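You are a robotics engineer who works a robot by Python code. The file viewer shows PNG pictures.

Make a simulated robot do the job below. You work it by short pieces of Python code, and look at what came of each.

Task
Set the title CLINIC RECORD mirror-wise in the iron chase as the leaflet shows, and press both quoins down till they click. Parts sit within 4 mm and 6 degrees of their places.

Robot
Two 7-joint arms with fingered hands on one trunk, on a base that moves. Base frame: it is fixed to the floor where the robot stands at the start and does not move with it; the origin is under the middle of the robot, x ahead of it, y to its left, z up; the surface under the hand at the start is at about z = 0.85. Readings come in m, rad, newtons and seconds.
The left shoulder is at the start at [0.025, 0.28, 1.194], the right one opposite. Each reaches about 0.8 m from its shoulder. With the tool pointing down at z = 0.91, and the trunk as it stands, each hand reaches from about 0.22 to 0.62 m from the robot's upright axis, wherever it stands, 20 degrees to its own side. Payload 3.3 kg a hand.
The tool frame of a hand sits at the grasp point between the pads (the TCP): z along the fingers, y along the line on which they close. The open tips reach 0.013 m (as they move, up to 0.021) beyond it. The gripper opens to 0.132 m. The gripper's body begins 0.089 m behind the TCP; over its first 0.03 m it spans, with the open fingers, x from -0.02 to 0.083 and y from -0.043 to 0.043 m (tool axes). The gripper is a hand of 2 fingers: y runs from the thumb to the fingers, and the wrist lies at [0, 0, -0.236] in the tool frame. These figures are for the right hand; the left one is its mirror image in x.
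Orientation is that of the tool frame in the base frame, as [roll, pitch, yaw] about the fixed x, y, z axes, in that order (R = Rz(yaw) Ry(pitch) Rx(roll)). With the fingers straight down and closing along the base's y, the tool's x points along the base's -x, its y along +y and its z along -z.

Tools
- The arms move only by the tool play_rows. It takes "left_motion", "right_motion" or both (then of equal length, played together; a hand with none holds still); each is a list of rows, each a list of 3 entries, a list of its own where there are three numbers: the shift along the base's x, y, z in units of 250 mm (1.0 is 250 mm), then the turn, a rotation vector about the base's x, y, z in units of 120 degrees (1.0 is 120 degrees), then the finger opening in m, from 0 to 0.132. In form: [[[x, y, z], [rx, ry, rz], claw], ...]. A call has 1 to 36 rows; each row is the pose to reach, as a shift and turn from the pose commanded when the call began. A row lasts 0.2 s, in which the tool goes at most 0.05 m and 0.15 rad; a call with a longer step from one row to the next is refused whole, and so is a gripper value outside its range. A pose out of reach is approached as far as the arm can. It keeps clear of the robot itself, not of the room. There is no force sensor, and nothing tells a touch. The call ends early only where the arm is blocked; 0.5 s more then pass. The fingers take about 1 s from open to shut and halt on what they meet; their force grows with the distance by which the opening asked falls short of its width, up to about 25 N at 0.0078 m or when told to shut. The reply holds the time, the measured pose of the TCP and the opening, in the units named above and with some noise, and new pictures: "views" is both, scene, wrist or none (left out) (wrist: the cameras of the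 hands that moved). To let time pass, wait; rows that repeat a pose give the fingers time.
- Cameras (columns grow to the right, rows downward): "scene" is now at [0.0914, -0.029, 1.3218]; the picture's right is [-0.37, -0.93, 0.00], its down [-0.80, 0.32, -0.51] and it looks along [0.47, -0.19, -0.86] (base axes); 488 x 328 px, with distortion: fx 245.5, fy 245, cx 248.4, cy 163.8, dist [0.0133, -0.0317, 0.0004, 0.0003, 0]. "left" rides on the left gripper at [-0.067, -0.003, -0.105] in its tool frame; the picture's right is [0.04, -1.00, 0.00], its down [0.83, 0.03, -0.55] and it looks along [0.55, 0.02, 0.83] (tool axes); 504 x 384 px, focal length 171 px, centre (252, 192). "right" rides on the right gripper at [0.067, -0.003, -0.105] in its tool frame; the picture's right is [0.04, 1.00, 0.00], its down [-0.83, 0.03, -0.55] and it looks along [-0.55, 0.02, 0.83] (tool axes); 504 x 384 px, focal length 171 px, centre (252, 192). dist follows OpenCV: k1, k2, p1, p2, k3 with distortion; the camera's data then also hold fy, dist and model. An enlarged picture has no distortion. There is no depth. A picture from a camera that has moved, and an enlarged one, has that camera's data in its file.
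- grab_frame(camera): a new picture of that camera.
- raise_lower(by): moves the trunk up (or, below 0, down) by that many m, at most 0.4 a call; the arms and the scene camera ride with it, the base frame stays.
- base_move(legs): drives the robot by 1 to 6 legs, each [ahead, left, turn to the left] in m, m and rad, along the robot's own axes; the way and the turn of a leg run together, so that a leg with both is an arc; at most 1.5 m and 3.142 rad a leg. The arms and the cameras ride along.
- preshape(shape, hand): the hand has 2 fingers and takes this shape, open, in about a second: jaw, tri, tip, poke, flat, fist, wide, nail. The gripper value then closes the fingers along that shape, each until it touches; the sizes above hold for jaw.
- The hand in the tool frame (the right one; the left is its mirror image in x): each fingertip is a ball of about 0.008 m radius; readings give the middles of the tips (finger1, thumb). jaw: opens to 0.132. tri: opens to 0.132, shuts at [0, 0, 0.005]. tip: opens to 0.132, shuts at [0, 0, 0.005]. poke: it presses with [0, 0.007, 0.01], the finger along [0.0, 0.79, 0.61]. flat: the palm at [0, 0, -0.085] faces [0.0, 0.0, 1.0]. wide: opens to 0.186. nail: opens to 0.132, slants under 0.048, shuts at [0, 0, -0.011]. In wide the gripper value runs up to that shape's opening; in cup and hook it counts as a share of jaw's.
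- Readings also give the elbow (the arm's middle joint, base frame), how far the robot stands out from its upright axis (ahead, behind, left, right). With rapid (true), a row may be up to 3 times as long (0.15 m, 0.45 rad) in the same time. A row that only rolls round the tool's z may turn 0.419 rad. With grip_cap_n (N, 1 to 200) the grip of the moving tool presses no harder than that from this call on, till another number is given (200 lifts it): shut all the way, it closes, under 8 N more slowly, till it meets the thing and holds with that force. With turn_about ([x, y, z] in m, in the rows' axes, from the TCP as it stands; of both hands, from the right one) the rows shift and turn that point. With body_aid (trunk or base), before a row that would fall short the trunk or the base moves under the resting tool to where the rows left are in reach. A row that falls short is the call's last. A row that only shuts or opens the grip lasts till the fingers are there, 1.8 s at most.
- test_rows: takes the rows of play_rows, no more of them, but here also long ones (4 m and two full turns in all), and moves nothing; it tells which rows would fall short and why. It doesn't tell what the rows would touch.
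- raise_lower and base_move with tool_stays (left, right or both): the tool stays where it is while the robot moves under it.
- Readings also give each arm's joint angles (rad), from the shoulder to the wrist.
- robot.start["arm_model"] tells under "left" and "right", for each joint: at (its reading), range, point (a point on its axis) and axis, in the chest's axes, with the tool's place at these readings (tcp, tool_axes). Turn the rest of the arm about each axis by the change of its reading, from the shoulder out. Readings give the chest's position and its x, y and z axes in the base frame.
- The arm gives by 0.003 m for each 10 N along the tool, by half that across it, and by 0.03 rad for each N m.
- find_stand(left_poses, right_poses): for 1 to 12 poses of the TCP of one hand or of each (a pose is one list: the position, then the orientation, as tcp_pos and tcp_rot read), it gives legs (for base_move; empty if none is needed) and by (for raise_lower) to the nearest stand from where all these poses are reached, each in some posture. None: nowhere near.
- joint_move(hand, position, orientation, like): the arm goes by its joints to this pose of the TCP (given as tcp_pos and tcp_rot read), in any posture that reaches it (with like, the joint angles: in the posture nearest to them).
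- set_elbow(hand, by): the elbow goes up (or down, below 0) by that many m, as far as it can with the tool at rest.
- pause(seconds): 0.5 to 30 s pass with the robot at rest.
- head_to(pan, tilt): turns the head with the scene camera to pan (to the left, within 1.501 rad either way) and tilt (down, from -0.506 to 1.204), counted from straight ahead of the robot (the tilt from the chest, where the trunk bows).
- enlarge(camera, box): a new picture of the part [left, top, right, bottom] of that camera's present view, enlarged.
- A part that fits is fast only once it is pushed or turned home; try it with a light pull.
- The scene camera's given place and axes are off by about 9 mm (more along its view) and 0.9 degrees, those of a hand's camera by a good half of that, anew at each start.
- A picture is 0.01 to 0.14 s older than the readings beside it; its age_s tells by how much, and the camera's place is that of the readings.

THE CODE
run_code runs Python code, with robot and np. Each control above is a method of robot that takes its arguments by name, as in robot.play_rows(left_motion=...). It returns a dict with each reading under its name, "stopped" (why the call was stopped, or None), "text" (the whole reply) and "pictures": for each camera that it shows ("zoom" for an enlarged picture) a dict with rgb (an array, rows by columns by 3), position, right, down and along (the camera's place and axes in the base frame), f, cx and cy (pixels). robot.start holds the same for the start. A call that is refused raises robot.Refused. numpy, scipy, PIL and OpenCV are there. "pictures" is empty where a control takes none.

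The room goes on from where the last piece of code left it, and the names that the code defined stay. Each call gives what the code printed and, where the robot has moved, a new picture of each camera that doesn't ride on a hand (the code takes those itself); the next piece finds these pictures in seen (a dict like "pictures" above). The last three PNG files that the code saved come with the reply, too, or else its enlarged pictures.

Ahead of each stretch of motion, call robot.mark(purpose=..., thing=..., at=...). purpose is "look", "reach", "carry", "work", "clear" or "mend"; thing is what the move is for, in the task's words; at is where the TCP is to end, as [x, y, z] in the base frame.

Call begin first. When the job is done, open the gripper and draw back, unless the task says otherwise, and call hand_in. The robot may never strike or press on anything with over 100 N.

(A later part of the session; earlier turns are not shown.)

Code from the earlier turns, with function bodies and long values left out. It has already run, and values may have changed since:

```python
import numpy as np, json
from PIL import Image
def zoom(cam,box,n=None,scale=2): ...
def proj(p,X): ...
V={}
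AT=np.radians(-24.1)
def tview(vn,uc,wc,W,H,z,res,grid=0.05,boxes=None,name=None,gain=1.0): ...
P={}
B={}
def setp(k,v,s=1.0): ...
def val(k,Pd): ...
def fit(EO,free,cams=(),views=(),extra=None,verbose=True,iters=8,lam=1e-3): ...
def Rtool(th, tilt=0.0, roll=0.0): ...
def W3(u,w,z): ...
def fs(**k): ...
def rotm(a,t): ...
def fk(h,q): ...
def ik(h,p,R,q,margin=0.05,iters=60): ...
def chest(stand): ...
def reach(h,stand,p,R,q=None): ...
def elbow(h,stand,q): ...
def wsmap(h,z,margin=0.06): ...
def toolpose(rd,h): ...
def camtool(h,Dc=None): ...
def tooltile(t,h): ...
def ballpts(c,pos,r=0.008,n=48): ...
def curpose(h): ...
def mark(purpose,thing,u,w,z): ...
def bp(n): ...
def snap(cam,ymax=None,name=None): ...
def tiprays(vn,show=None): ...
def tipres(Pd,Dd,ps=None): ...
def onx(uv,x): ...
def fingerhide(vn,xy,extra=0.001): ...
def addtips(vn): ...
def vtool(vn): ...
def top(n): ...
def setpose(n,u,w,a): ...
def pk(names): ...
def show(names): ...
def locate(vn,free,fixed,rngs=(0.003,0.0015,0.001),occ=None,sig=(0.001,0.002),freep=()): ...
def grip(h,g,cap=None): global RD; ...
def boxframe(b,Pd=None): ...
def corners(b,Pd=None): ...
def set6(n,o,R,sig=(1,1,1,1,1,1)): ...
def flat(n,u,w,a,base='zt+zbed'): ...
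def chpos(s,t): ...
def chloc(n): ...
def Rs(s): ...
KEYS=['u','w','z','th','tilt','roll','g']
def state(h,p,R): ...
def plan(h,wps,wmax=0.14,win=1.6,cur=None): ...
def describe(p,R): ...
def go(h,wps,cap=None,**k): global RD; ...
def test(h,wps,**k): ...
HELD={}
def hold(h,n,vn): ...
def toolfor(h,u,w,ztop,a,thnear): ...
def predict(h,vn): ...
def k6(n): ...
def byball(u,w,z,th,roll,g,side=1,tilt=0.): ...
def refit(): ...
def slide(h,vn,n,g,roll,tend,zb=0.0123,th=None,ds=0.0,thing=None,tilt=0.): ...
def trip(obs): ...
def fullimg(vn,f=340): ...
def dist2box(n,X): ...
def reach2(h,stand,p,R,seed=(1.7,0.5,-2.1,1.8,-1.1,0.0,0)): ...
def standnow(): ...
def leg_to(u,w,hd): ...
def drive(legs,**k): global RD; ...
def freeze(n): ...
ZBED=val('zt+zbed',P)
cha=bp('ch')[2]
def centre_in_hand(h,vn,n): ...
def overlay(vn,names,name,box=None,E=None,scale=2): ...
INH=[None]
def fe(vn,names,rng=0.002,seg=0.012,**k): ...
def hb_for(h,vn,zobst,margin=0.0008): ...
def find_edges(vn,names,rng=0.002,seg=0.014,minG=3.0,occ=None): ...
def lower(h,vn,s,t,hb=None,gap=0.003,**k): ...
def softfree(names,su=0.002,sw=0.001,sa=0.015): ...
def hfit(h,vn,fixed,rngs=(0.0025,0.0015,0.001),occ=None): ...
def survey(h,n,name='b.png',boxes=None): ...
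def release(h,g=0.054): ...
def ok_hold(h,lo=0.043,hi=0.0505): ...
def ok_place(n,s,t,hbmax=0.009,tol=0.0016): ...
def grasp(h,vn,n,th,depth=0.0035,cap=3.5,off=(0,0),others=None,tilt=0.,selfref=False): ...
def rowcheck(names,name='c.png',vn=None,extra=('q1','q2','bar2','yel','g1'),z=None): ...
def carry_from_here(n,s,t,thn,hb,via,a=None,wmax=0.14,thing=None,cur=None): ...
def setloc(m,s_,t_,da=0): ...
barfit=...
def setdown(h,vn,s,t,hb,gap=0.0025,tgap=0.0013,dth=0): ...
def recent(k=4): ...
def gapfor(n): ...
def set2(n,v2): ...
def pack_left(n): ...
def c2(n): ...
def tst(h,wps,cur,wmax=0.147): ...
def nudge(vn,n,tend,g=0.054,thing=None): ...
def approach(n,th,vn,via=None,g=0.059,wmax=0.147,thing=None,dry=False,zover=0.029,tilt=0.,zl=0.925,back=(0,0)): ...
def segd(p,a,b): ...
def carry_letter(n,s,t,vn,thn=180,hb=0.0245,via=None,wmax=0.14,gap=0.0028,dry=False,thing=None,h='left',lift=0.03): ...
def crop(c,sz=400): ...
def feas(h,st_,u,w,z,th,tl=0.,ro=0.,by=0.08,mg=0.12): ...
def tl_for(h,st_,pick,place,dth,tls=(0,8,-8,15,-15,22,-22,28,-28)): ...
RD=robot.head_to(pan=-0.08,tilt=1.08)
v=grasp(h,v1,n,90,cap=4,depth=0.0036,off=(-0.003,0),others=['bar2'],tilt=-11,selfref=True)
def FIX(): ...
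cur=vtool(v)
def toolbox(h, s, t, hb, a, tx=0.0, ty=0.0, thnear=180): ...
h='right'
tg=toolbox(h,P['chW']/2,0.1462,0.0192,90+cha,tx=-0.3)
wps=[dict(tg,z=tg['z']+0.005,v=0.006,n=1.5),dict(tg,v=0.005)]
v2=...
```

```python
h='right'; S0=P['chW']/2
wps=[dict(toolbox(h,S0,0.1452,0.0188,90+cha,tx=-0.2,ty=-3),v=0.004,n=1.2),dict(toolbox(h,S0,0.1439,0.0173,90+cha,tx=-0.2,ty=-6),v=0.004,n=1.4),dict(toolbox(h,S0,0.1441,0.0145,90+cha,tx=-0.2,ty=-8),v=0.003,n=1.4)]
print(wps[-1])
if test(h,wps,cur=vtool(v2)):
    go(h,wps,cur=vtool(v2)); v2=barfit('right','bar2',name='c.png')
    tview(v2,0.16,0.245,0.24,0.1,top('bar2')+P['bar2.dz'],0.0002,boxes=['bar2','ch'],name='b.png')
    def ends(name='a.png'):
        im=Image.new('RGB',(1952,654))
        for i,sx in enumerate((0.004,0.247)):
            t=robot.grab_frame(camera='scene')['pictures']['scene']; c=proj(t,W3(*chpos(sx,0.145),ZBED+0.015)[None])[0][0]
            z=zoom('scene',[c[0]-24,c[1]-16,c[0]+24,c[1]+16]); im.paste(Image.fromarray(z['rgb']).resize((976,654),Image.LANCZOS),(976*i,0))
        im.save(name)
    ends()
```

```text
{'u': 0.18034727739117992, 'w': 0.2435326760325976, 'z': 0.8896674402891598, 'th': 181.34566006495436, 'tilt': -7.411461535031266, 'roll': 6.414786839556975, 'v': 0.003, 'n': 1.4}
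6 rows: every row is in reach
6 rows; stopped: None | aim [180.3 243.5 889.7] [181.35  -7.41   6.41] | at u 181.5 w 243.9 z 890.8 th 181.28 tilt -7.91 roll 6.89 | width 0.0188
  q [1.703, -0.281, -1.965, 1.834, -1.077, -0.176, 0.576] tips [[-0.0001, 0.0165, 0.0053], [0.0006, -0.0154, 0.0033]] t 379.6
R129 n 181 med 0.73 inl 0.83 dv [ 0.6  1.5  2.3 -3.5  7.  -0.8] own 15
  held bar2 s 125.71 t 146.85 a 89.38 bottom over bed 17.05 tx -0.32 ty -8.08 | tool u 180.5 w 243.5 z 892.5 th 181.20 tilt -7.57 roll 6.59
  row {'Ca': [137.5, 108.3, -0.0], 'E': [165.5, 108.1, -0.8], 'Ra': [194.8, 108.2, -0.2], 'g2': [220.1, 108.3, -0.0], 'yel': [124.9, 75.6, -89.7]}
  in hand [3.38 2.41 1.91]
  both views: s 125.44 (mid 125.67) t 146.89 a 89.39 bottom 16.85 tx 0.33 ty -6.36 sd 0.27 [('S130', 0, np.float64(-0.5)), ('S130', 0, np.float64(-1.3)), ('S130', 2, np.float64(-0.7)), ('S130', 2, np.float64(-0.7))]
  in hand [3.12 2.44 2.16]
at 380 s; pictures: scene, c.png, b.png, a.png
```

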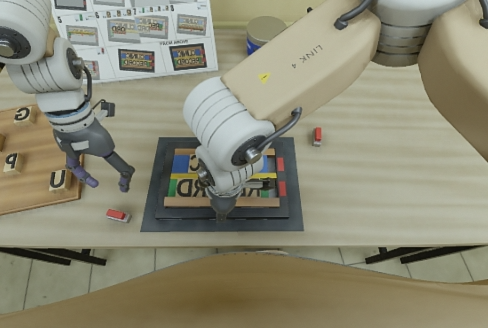

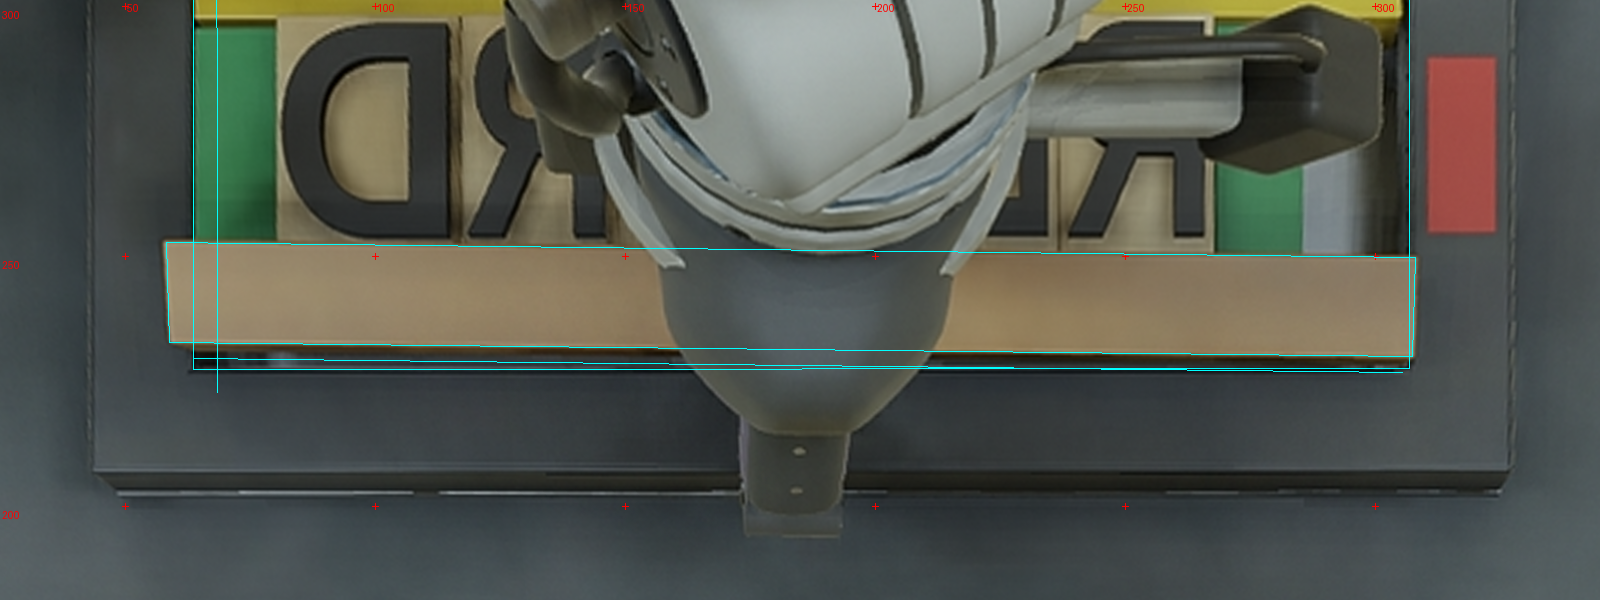

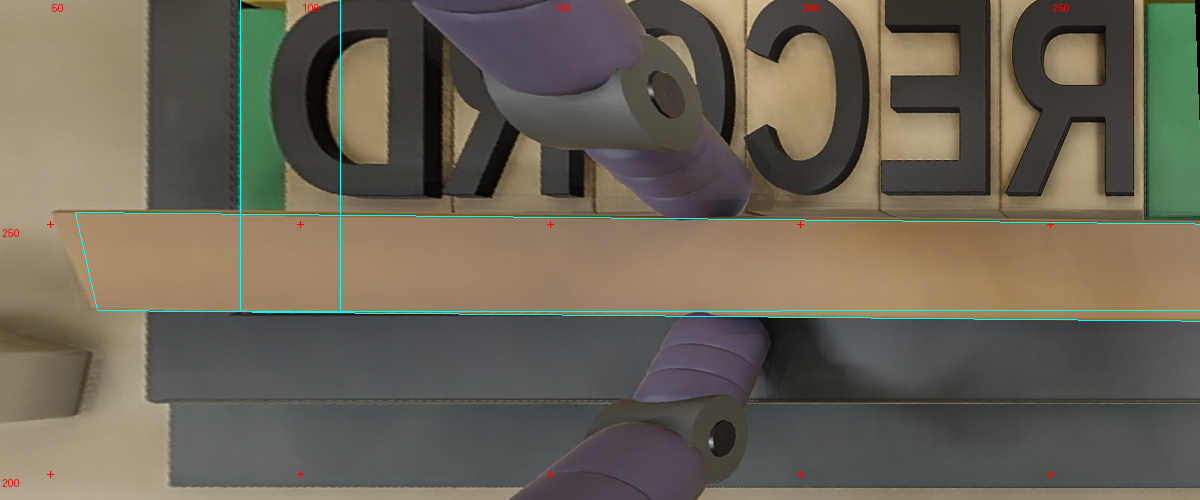

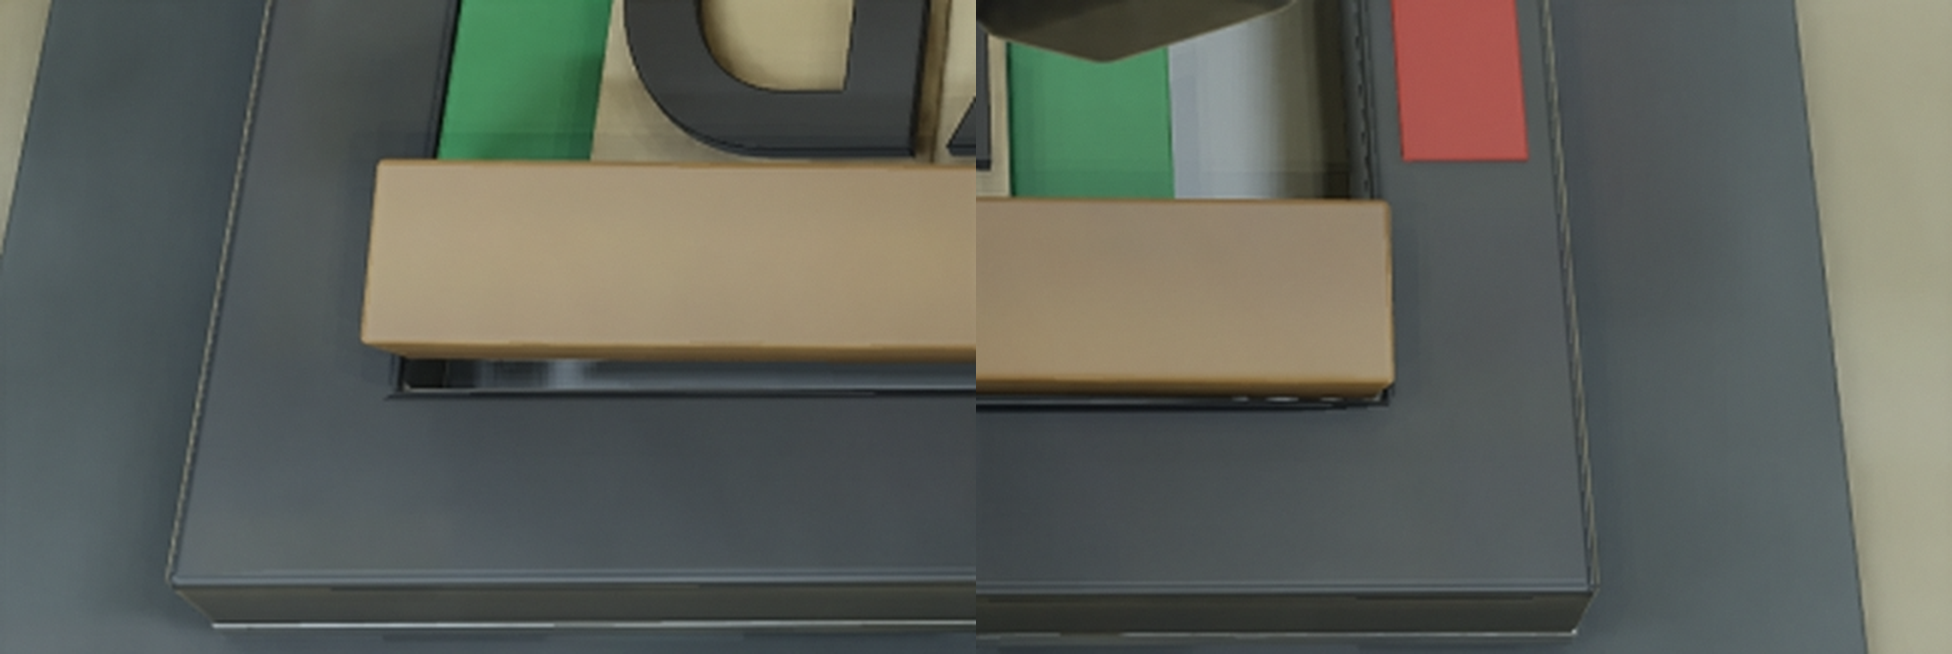

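```python
n='bar2'; vv,ss='R129','S130'; fx=FIX()
for k,s_ in zip(('u','w','a','dz','tx','ty'),(.003,.003,.03,.003,.05,.2)): setp(n+'.'+k,P[n+'.'+k],s_)
setp(n+'.ty',np.radians(-11),0.2); setp(n+'.dz',P[n+'.dz']+0.0005,0.003)
for rng in (0.002,0.0015,0.001):
    E=fe(vv,fx+[n],rng,seg=0.006)+fe(ss,fx+[n],rng,seg=0.006); e,sd=fit(E,pk([n])+k6(n),views=[vv,ss],iters=3,verbose=False)
    s_,t_,a_=chloc(n); print('s %.2f t %.2f a %.2f bottom %.2f tx %.2f ty %.2f'%(s_*1e3,t_*1e3,a_,(val(B[n]['z0'],P)+P[n+'.dz']-ZBED)*1e3,np.degrees(P[n+'.tx']),np.degrees(P[n+'.ty'])))
import collections
dd=collections.defaultdict(list)
for o,x in zip(E,e):
    if o[1]==n: dd[(o[0],o[2])].append(round(float(x),1))
print(dict(dd))
def chxyz(X):
    o,R,d=boxframe('ch'); q=(X-o)@R; return np.c_[q[:,0]+d[0]/2,d[1]/2-q[:,1],X[:,2]-ZBED]*1000
print(np.round(chxyz(corners(B[n])),1))
p,R=vtool(vv); print('balls',np.round(chxyz(p+np.array(RD['right_fingertips'])@R.T),1))
hold('right',n,vv)
tview(vv,0.16,0.245,0.24,0.1,top('bar2')+P['bar2.dz'],0.0002,boxes=['bar2','ch'],name='b.png')
tview(ss,0.185,0.245,0.32,0.1,top('bar2')+P['bar2.dz'],0.0002,boxes=['bar2','ch'],name='c.png')
z=zoom('right',[210,160,294,224],'a.png',scale=2)
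```

```text
s 125.54 t 147.17 a 89.36 bottom 18.09 tx 0.44 ty -16.32
s 125.54 t 147.22 a 89.33 bottom 18.29 tx 0.41 ty -17.30
s 125.54 t 147.23 a 89.37 bottom 18.17 tx 0.44 ty -17.42
{('R129', 0): [-2.0, -0.0, 2.3], ('R129', 1): [-0.0, -0.2, 0.4, 0.2, -0.2, -0.5, -3.0], ('R129', 3): [-0.5, -0.3, 0.1, 0.1, 0.1, -0.1, 0.1], ('S130', 0): [-0.3, 0.1, 0.5], ('S130', 1): [0.5, -2.6, 0.8, 1.7, 1.2, -0.5, -0.4, 0.7, 0.8], ('S130', 2): [0.5, 0.0, -0.4], ('S130', 3): [0.0, -0.0, 0.0, 0.2, 0.1, -0.0, 0.0, -0.1], ('S130', 7): [0.3, 0.3, 0.3, 0.4, 0.3, 0.3, 0.3, 0.2]}
[[  0.9 155.   31.6]
 [  1.1 136.7  37.3]
 [250.2 139.4  35.4]
 [250.  157.8  29.7]
 [  0.8 150.5  16.9]
 [  1.1 132.1  22.7]
 [250.2 134.8  20.8]
 [249.9 153.2  15. ]]
balls [[121.9 160.6  28. ]
 [122.7 129.1  33.5]]
  in hand [3.06 2.62 0.92]
at 380 s; pictures: b.png, c.png, a.png
```

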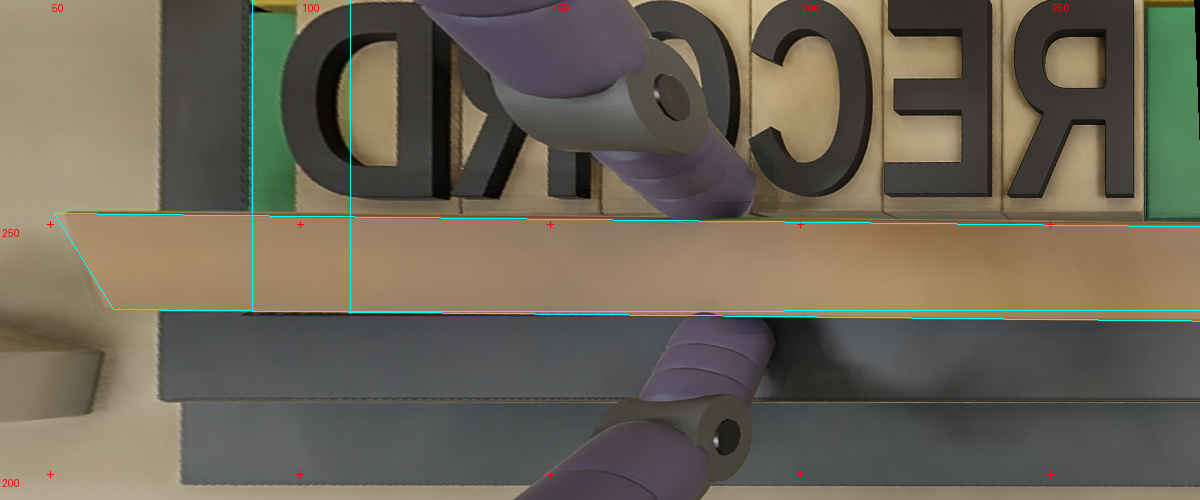

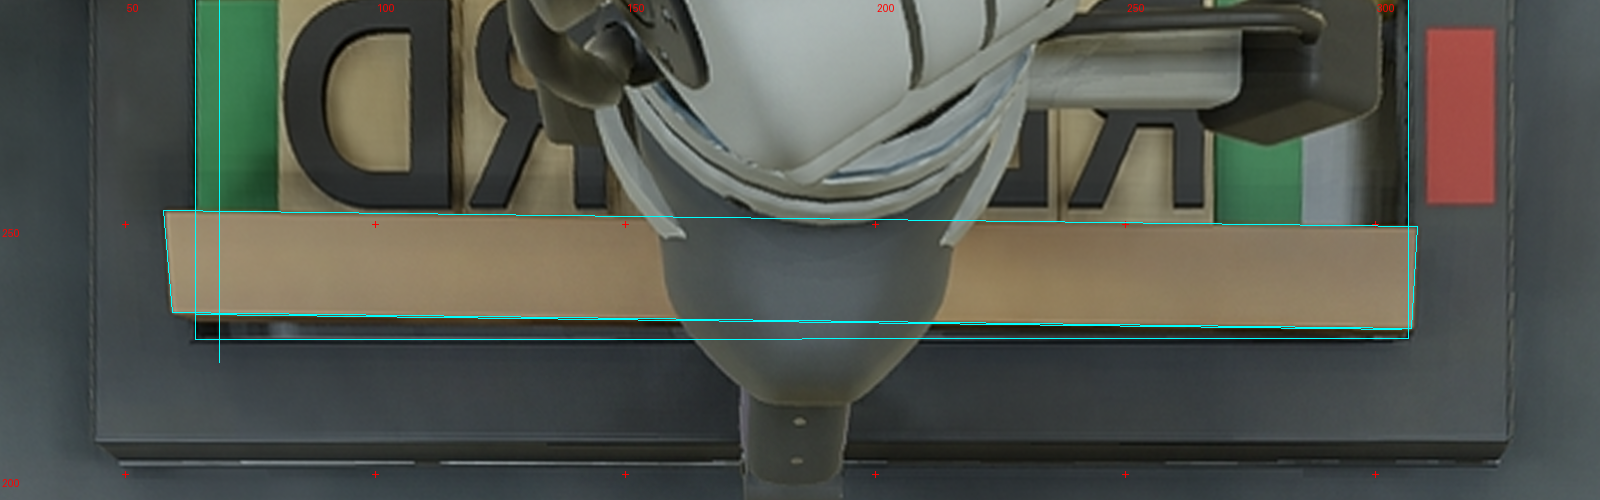

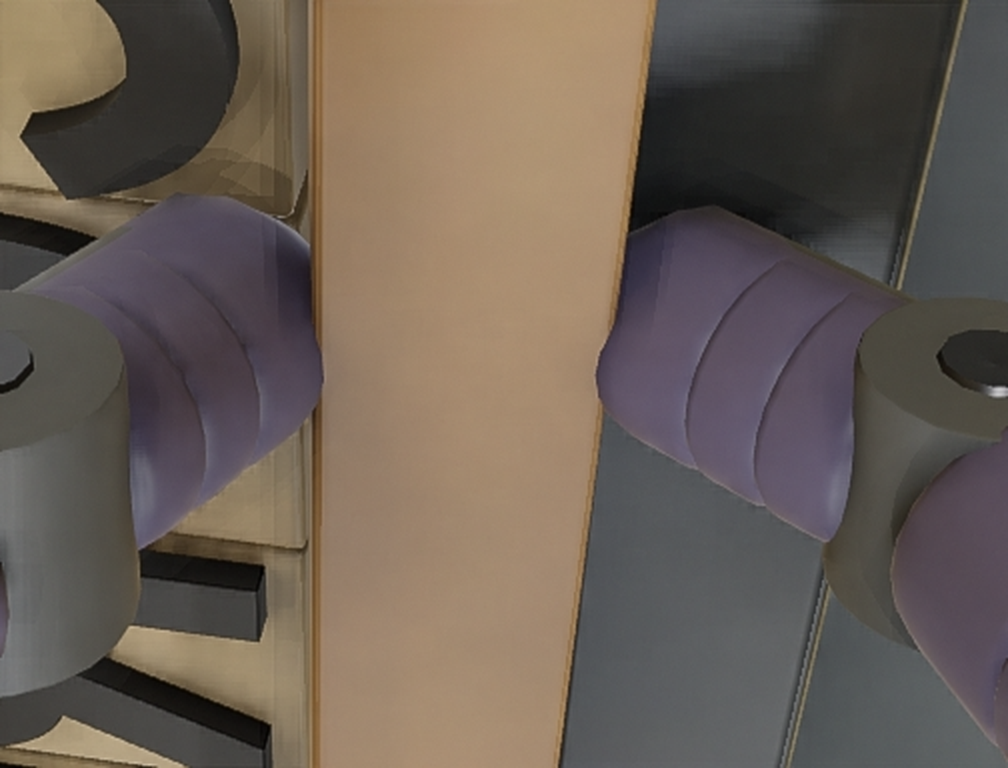

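```python
def barfit2(h,n,name='c.png'):
    v=snap(h); s=snap('scene'); fx=FIX()
    for k in (v,s):
        V[k]['sig']=[.0015]*3+[.003]*3
        for rng in (0.004,0.002):
            if n==INH[0]: predict(h,v)
            E=fe(k,fx,rng,seg=0.008,occ=fx+[n]); fit(E,[],views=[k],iters=2,verbose=False)
    best=None
    if n==INH[0]: predict(h,v)
    P0={k:P[n+'.'+k] for k in ('u','w','a','dz','tx','ty')}; d0={k:V[k]['d'].copy() for k in (v,s)}
    for dty in (0,6,-6):
        for k in d0: V[k]['d']=d0[k].copy()
        for k,s_ in zip(('u','w','a','dz','tx','ty'),(.003,.003,.03,.003,.05,.2)): setp(n+'.'+k,P0[k]+(np.radians(dty) if k=='ty' else 0),s_)
        for rng in (0.003,0.0018,0.001):
            E=fe(v,fx+[n],rng,seg=0.006)+fe(s,fx+[n],rng,seg=0.006); e,sd=fit(E,pk([n])+k6(n),views=[v,s],iters=3,verbose=False)
        sc=sum(np.exp(-x*x/2) for o,x in zip(E,e) if o[1]==n); print('  try',dty,'score %.1f ty %.1f'%(sc,np.degrees(P[n+'.ty'])))
        if best is None or sc>best[0]: best=(sc,{k:P[n+'.'+k] for k in P0},{k:V[k]['d'].copy() for k in d0})
    for k in P0: P[n+'.'+k]=best[1][k]
    for k in d0: V[k]['d']=best[2][k]
    s_,t_,a_=chloc(n); print('s %.2f t %.2f a %.2f tx %.2f ty %.2f'%(s_*1e3,t_*1e3,a_,np.degrees(P[n+'.tx']),np.degrees(P[n+'.ty'])),'| tool',describe(*vtool(v)))
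    print(np.round(chxyz(corners(B[n]))[4:],1).tolist()); p,R=vtool(v); print('balls',np.round(chxyz(p+np.array(RD[h+'_fingertips'])@R.T),1).tolist())
    if n==INH[0]: hold(h,n,v)
    tview(v,0.16,0.245,0.24,0.1,top(n)+P[n+'.dz'],0.0002,boxes=[n,'ch'],name='b.png'); tview(s,0.185,0.245,0.32,0.1,top(n)+P[n+'.dz'],0.0002,boxes=[n,'ch'],name=name); ends(); return v
h='right'; cur=vtool('R129'); st=state(h,*cur)
tg=toolbox(h,S0,0.1446,0.0197,90+cha,tx=0.0,ty=-14); print(np.round(st,4),tg)
wps=[dict(z=st[2]+0.0012,v=0.003,n=0.8),dict(tg,v=0.003,n=1.4)]
if test(h,wps,cur=cur):
    mark('mend','bottom brown bar',tg['u'],tg['w'],tg['z']-0.005); go(h,wps,cur=cur); v2=barfit2('right','bar2')
```

```text
[ 1.805000e-01  2.435000e-01  8.927000e-01  1.811756e+02 -7.543700e+00
  6.596100e+00  0.000000e+00] {'u': 0.18062777357904333, 'w': 0.24244299967815144, 'z': 0.8935788273550167, 'th': 181.37783772066487, 'tilt': -7.198757219753714, 'roll': 3.135267704290587}
4 rows: every row is in reach
4 rows; stopped: None | aim [180.6 242.4 893.6] [181.38  -7.2    3.14] | at u 181.7 w 243.4 z 892.3 th 181.29 tilt -7.53 roll 3.88 | width 0.0191
  q [1.698, -0.257, -1.955, 1.803, -1.061, -0.112, 0.518] tips [[-0.0001, 0.0165, 0.0053], [0.0006, -0.0154, 0.0033]] t 380.6
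  try 0 score 37.6 ty -17.1
  try 6 score 42.2 ty -3.1
  try -6 score 37.6 ty -17.1
s 125.75 t 146.81 a -89.92 tx 0.28 ty -3.08 | tool u 180.8 w 243.2 z 893.7 th 181.42 tilt -7.09 roll 3.68
[[1.1, 155.8, 18.8], [1.1, 136.5, 19.8], [250.2, 136.2, 18.6], [250.2, 155.4, 17.6]]
balls [[122.4, 161.2, 29.9], [122.8, 129.5, 33.8]]
  in hand [3.09 1.9  1.68]
at 381 s; pictures: scene, b.png, c.png, a.png
```

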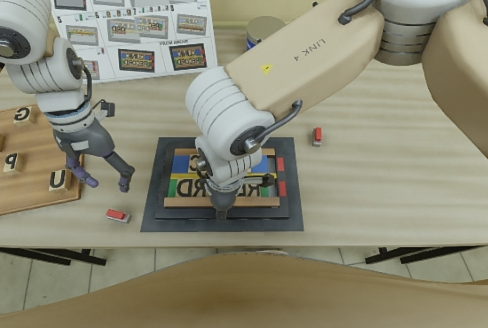

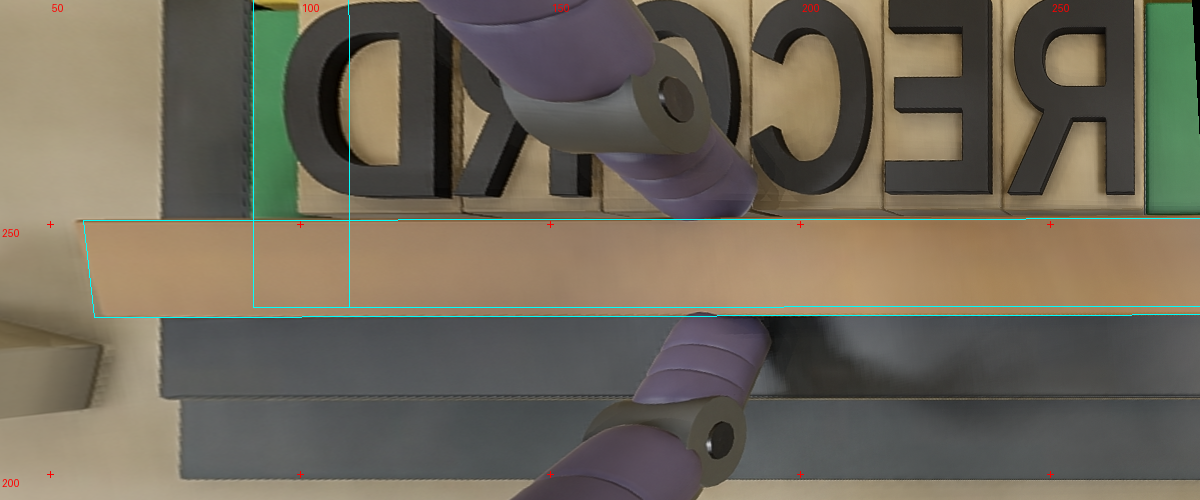

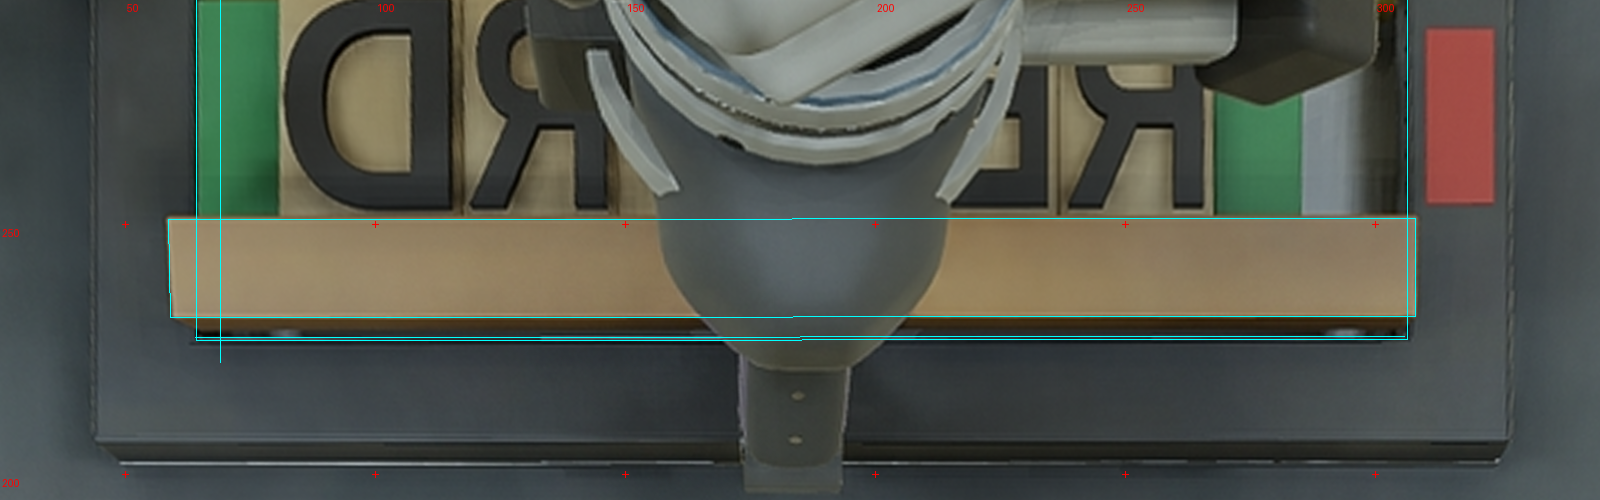

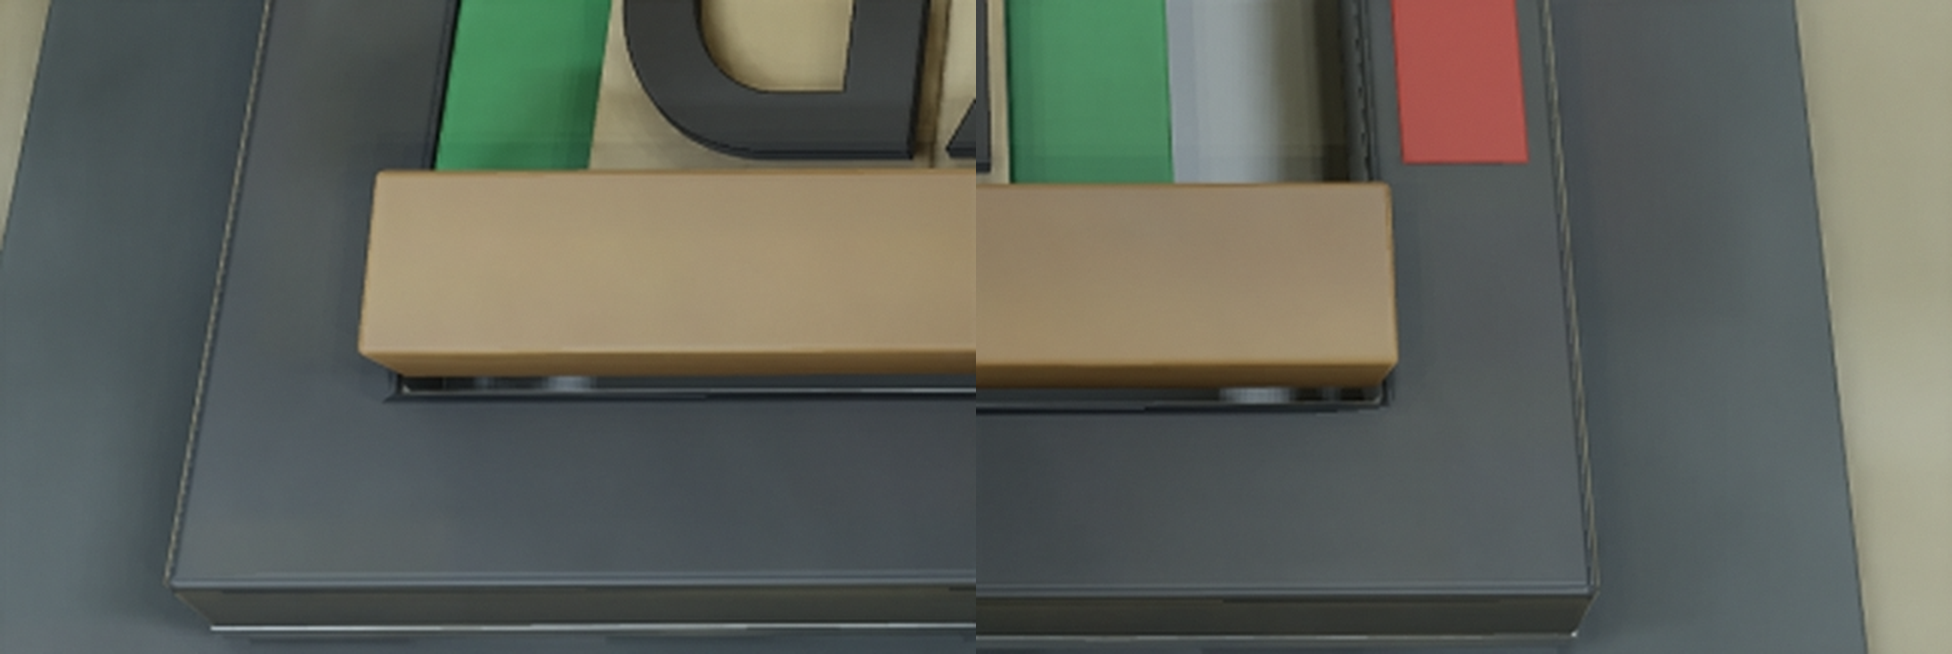

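```python
n='bar2'; vv=v2; ss='S%d'%(int(v2[1:])+1)
def refit_bar(vv,ss,ty0,n='bar2'):
    fx=FIX()
    for k,s_ in zip(('u','w','a','dz','tx'),(.003,.003,.03,.003,.05)): setp(n+'.'+k,P[n+'.'+k],s_)
    setp(n+'.ty',np.radians(ty0),0.05)
    for rng in (0.001,0.0008,0.0006):
        E=fe(vv,fx,0.001,seg=0.008,occ=fx+[n])+fe(ss,fx,0.001,seg=0.008,occ=fx+[n])+fe(vv,[n],rng*2,seg=0.005,occ=fx+[n])+fe(ss,[n],rng,seg=0.006,occ=fx+[n]); e,sd=fit(E,pk([n])+k6(n),views=[vv,ss],iters=3,verbose=False)
    s_,t_,a_=chloc(n); print('s %.2f t %.2f a %.2f tx %.2f ty %.2f'%(s_*1e3,t_*1e3,a_,np.degrees(P[n+'.tx']),np.degrees(P[n+'.ty'])),'score',round(sum(np.exp(-x*x/2) for o,x in zip(E,e) if o[1]==n),1),'| tool',describe(*vtool(vv)))
    C=chxyz(corners(B[n]))[4:]; print(np.round(C,1).tolist())
    if n==INH[0]: hold('right',n,vv)
    return C
C=refit_bar(vv,ss,-7.5)
h='right'; cur=vtool(vv); st=state(h,*cur); dt=(144.55-C[:,1].mean())/1000; ds=(125.6-C[:,0].mean())/1000; print(ds,dt)
if abs(dt)<0.0008 and abs(ds)<0.0006 and C[:,1].min()>134.2:
    go(h,[dict(u=st[0]+ds,w=st[1]-dt,z=st[2]-0.0043,v=0.003,n=1.4)],cur=cur); v2=barfit2('right','bar2')
```

```text
s 125.75 t 146.83 a -89.91 tx 0.27 ty -8.33 score 42.7 | tool u 180.8 w 243.2 z 893.6 th 181.44 tilt -7.13 roll 3.70
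[[1.1, 154.3, 18.1], [1.1, 135.3, 20.9], [250.2, 134.9, 19.7], [250.2, 154.0, 16.9]]
  in hand [3.06 1.97 1.5 ]
-7.915870154531035e-05 -6.136599313853707e-05
4 rows; stopped: None | aim [180.7 243.3 889.3] [181.44  -7.13   3.7 ] | at u 180.7 w 245.5 z 891.0 th 181.24 tilt -7.48 roll 4.32 | width 0.0171
  q [1.696, -0.26, -1.957, 1.796, -1.063, -0.117, 0.517] tips [[-0.0003, 0.0181, 0.0055], [0.0001, -0.0124, 0.0025]] t 381.7
  try 0 score 44.2 ty -17.1
  try 6 score 44.1 ty -17.1
  try -6 score 44.2 ty -17.1
s 125.47 t 146.74 a 89.37 tx 0.34 ty -17.15 | tool u 180.4 w 245.2 z 893.2 th 181.23 tilt -7.13 roll 3.99
[[0.8, 150.1, 17.2], [1.0, 131.6, 22.9], [250.1, 134.4, 21.4], [249.9, 152.8, 15.7]]
balls [[121.7, 160.8, 29.0], [122.1, 130.6, 34.1]]
  in hand [3.13 3.79 1.1 ]
at 382 s; pictures: scene, b.png, c.png, a.png
```

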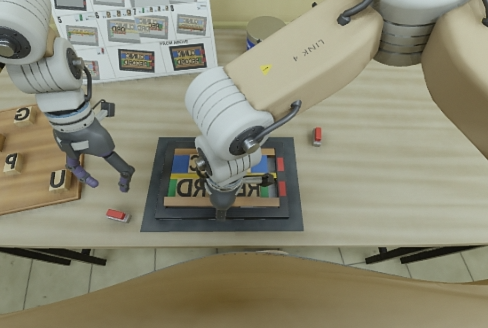

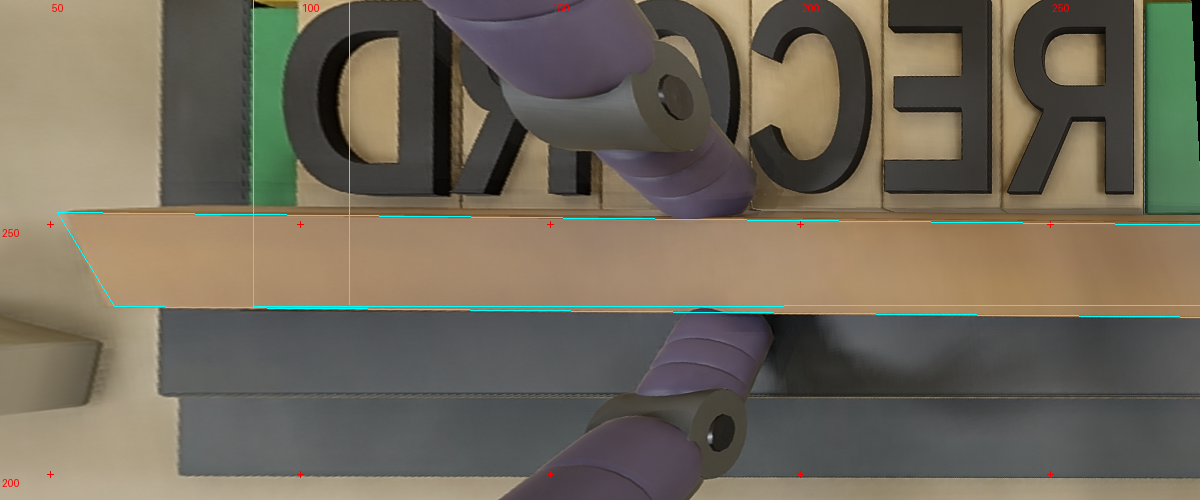

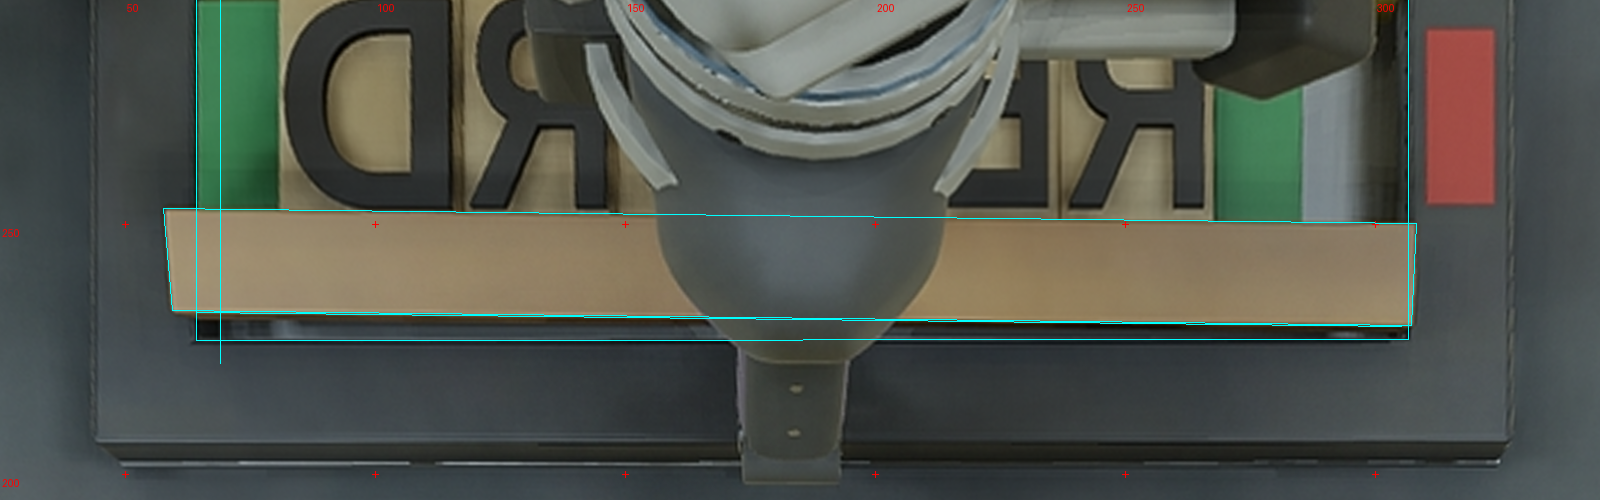

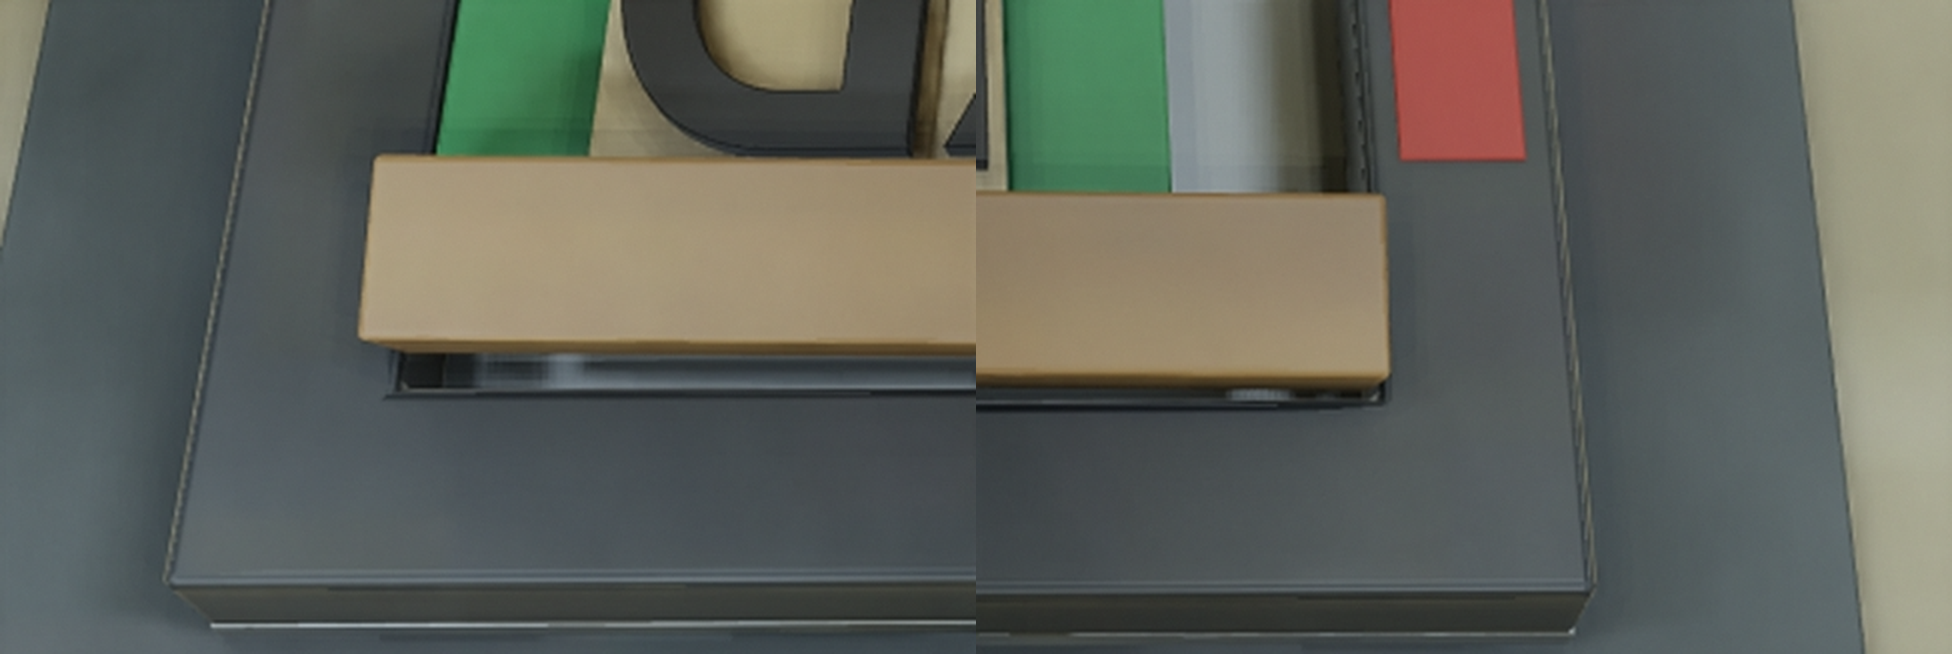

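```python
h='right'; cur=vtool(v2); st=state(h,*cur)
Rt=Rtool(*np.radians([180.34,-6.7,0])); Rb=rotm([0,0,1],AT+np.radians(90+cha)-np.pi/2)@rotm([0,1,0],np.radians(-0.5))
HELD[h]=('bar2',np.array([0.0031,0.0015,0.0015]),Rt.T@Rb)
tg=toolbox(h,0.1256,0.1445,0.0226,90+cha,tx=2.3,ty=-0.5); print(np.round(st,4),tg)
# the last command stood about 2.5 mm under and 1.5 mm behind the blocked hand: allow for that
cur2=(cur[0]+W3(0,-0.0015,-0.0028)-W3(0,0,0),cur[1])
wps=[dict(z=st[2]+0.002,roll=2,v=0.004,n=1),dict(tg,v=0.003,n=1.4)]
if test(h,wps,cur=cur2):
    mark('mend','bottom brown bar',tg['u'],tg['w'],tg['z']); go(h,wps,cur=cur2); v2=barfit2('right','bar2')
```

```text
[ 1.804000e-01  2.452000e-01  8.932000e-01  1.812276e+02 -7.134400e+00
  3.986600e+00  0.000000e+00] {'u': 0.18129500828922504, 'w': 0.24510402546017507, 'z': 0.8974460445604004, 'th': 180.34152811482548, 'tilt': -8.999973308761895, 'roll': 0.011186179304680495}
5 rows: every row is in reach
5 rows; stopped: None | aim [181.3 245.1 897.4] [ 1.8034e+02 -9.0000e+00  1.0000e-02] | at u 181.3 w 245.0 z 893.0 th 180.77 tilt -9.36 roll -0.23 | width 0.0152
  q [1.682, -0.197, -1.967, 1.782, -0.993, -0.059, 0.443] tips [[-0.0003, 0.0181, 0.0055], [-0.0001, -0.0135, 0.0044]] t 383.0
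  try 0 score 44.7 ty -5.6
  try 6 score 47.0 ty -5.8
  try -6 score 35.3 ty -15.4
s 126.09 t 146.11 a 89.98 tx 2.88 ty -5.79 | tool u 181.0 w 245.2 z 895.2 th 180.84 tilt -9.00 roll -0.47
[[0.9, 154.1, 25.0], [1.0, 134.9, 26.9], [249.8, 135.0, 14.4], [249.7, 154.2, 12.5]]
balls [[122.2, 161.2, 32.5], [122.1, 129.6, 33.3]]
  in hand [3.36 3.05 2.26]
at 383 s; pictures: scene, b.png, c.png, a.png
```

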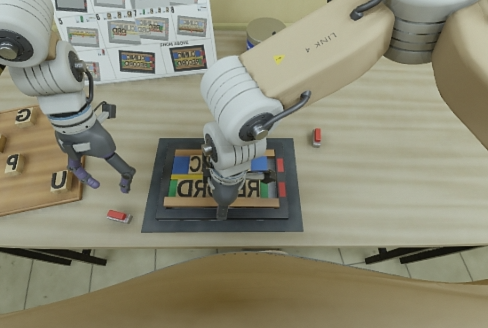

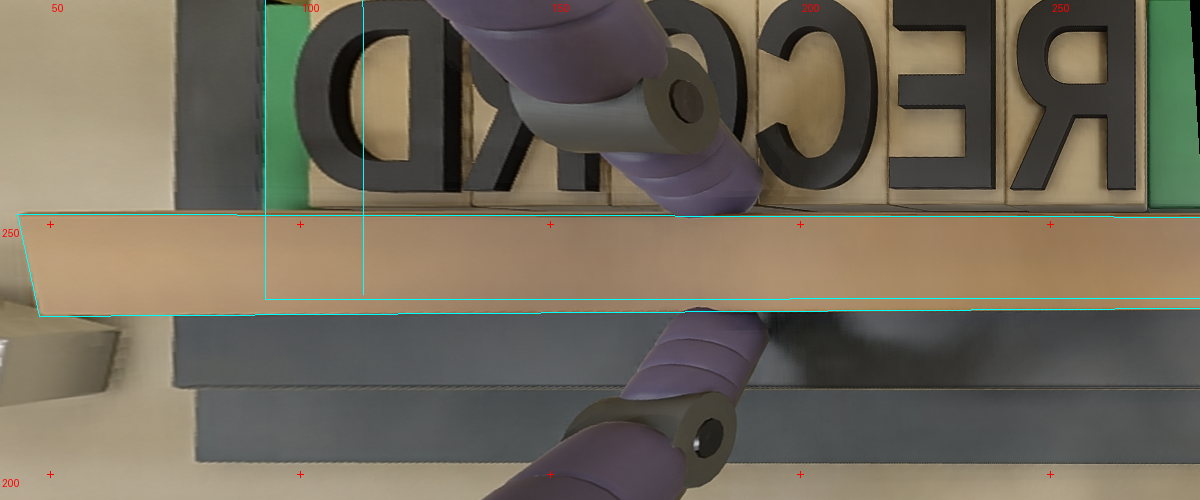

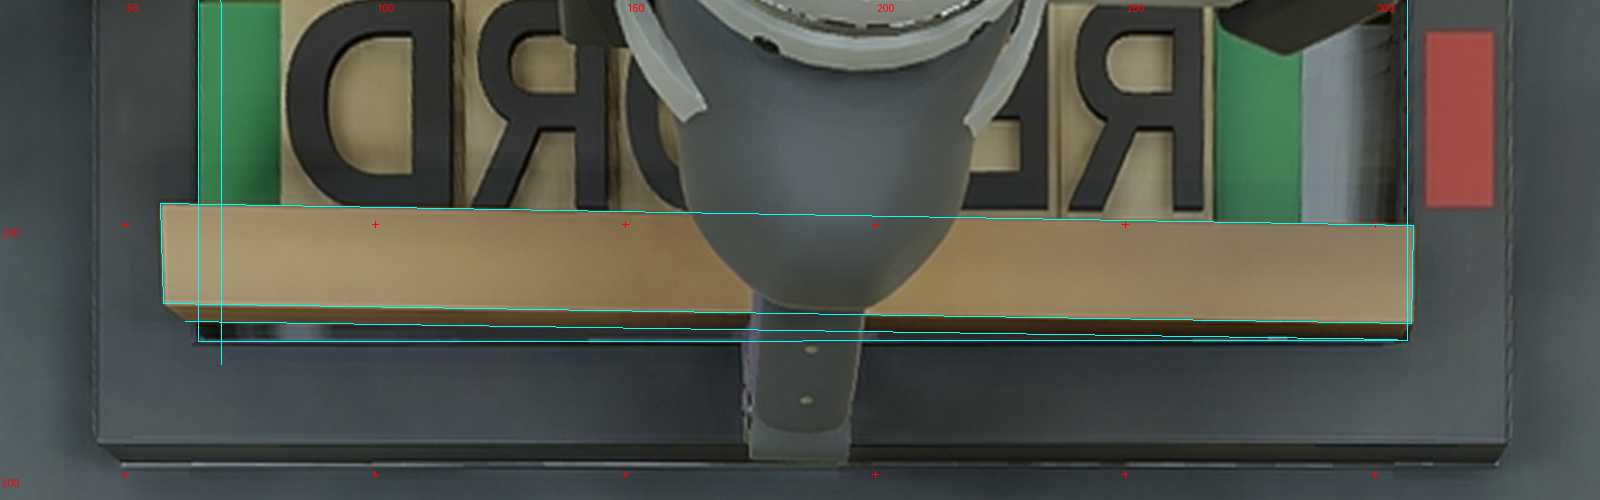

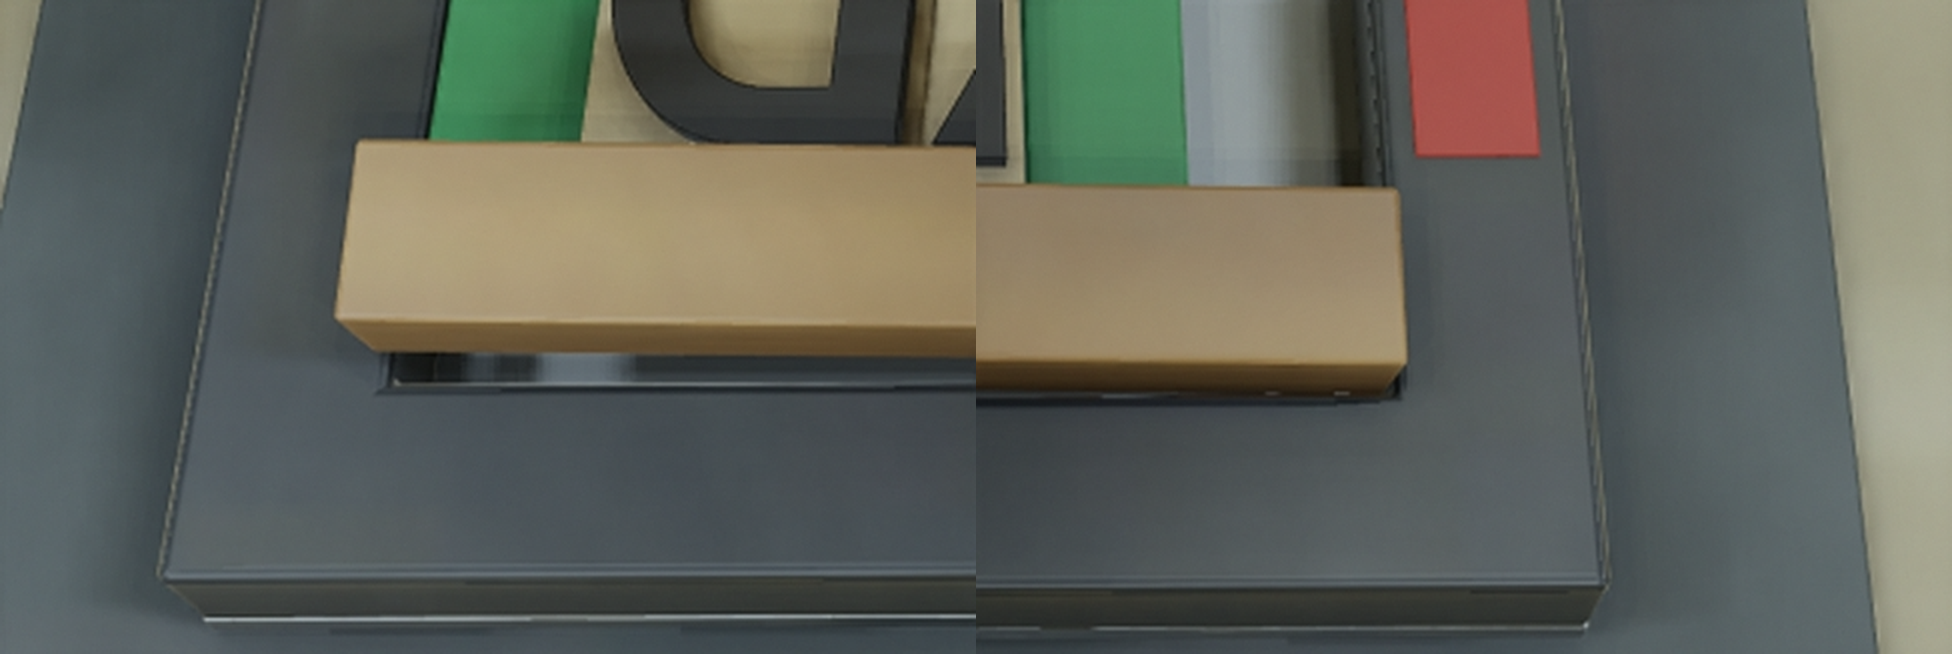

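```python
h='right'; cur=vtool(v2); st=state(h,*cur)
mark('carry','bottom brown bar',st[0],st[1],st[2])
go(h,[dict(u=st[0]+0.0009,z=st[2]+0.0006,tilt=st[4]-1.8,v=0.003,n=1.4)],cur=cur); v2=barfit2('right','bar2')
```

```text
3 rows; stopped: None | aim [181.9 245.2 895.8] [180.84 -10.8   -0.47] | at u 183.0 w 244.8 z 894.7 th 180.38 tilt -11.00 roll -0.35 | width 0.0152
  q [1.676, -0.164, -1.967, 1.813, -0.97, -0.089, 0.442] tips [[-0.0003, 0.0181, 0.0055], [-0.0001, -0.0135, 0.0044]] t 383.9
  try 0 score 43.1 ty -5.3
  try 6 score 40.2 ty -3.7
  try -6 score 34.2 ty -16.1
s 126.38 t 146.12 a 89.82 tx 2.93 ty -5.26 | tool u 181.4 w 245.0 z 895.5 th 180.41 tilt -10.64 roll -0.53
[[1.1, 153.9, 25.7], [1.3, 134.7, 27.5], [250.1, 135.5, 14.8], [249.9, 154.7, 13.0]]
balls [[122.3, 161.4, 32.8], [122.5, 129.8, 33.6]]
  in hand [3.28 2.88 1.93]
at 384 s; pictures: scene, b.png, c.png, a.png
```

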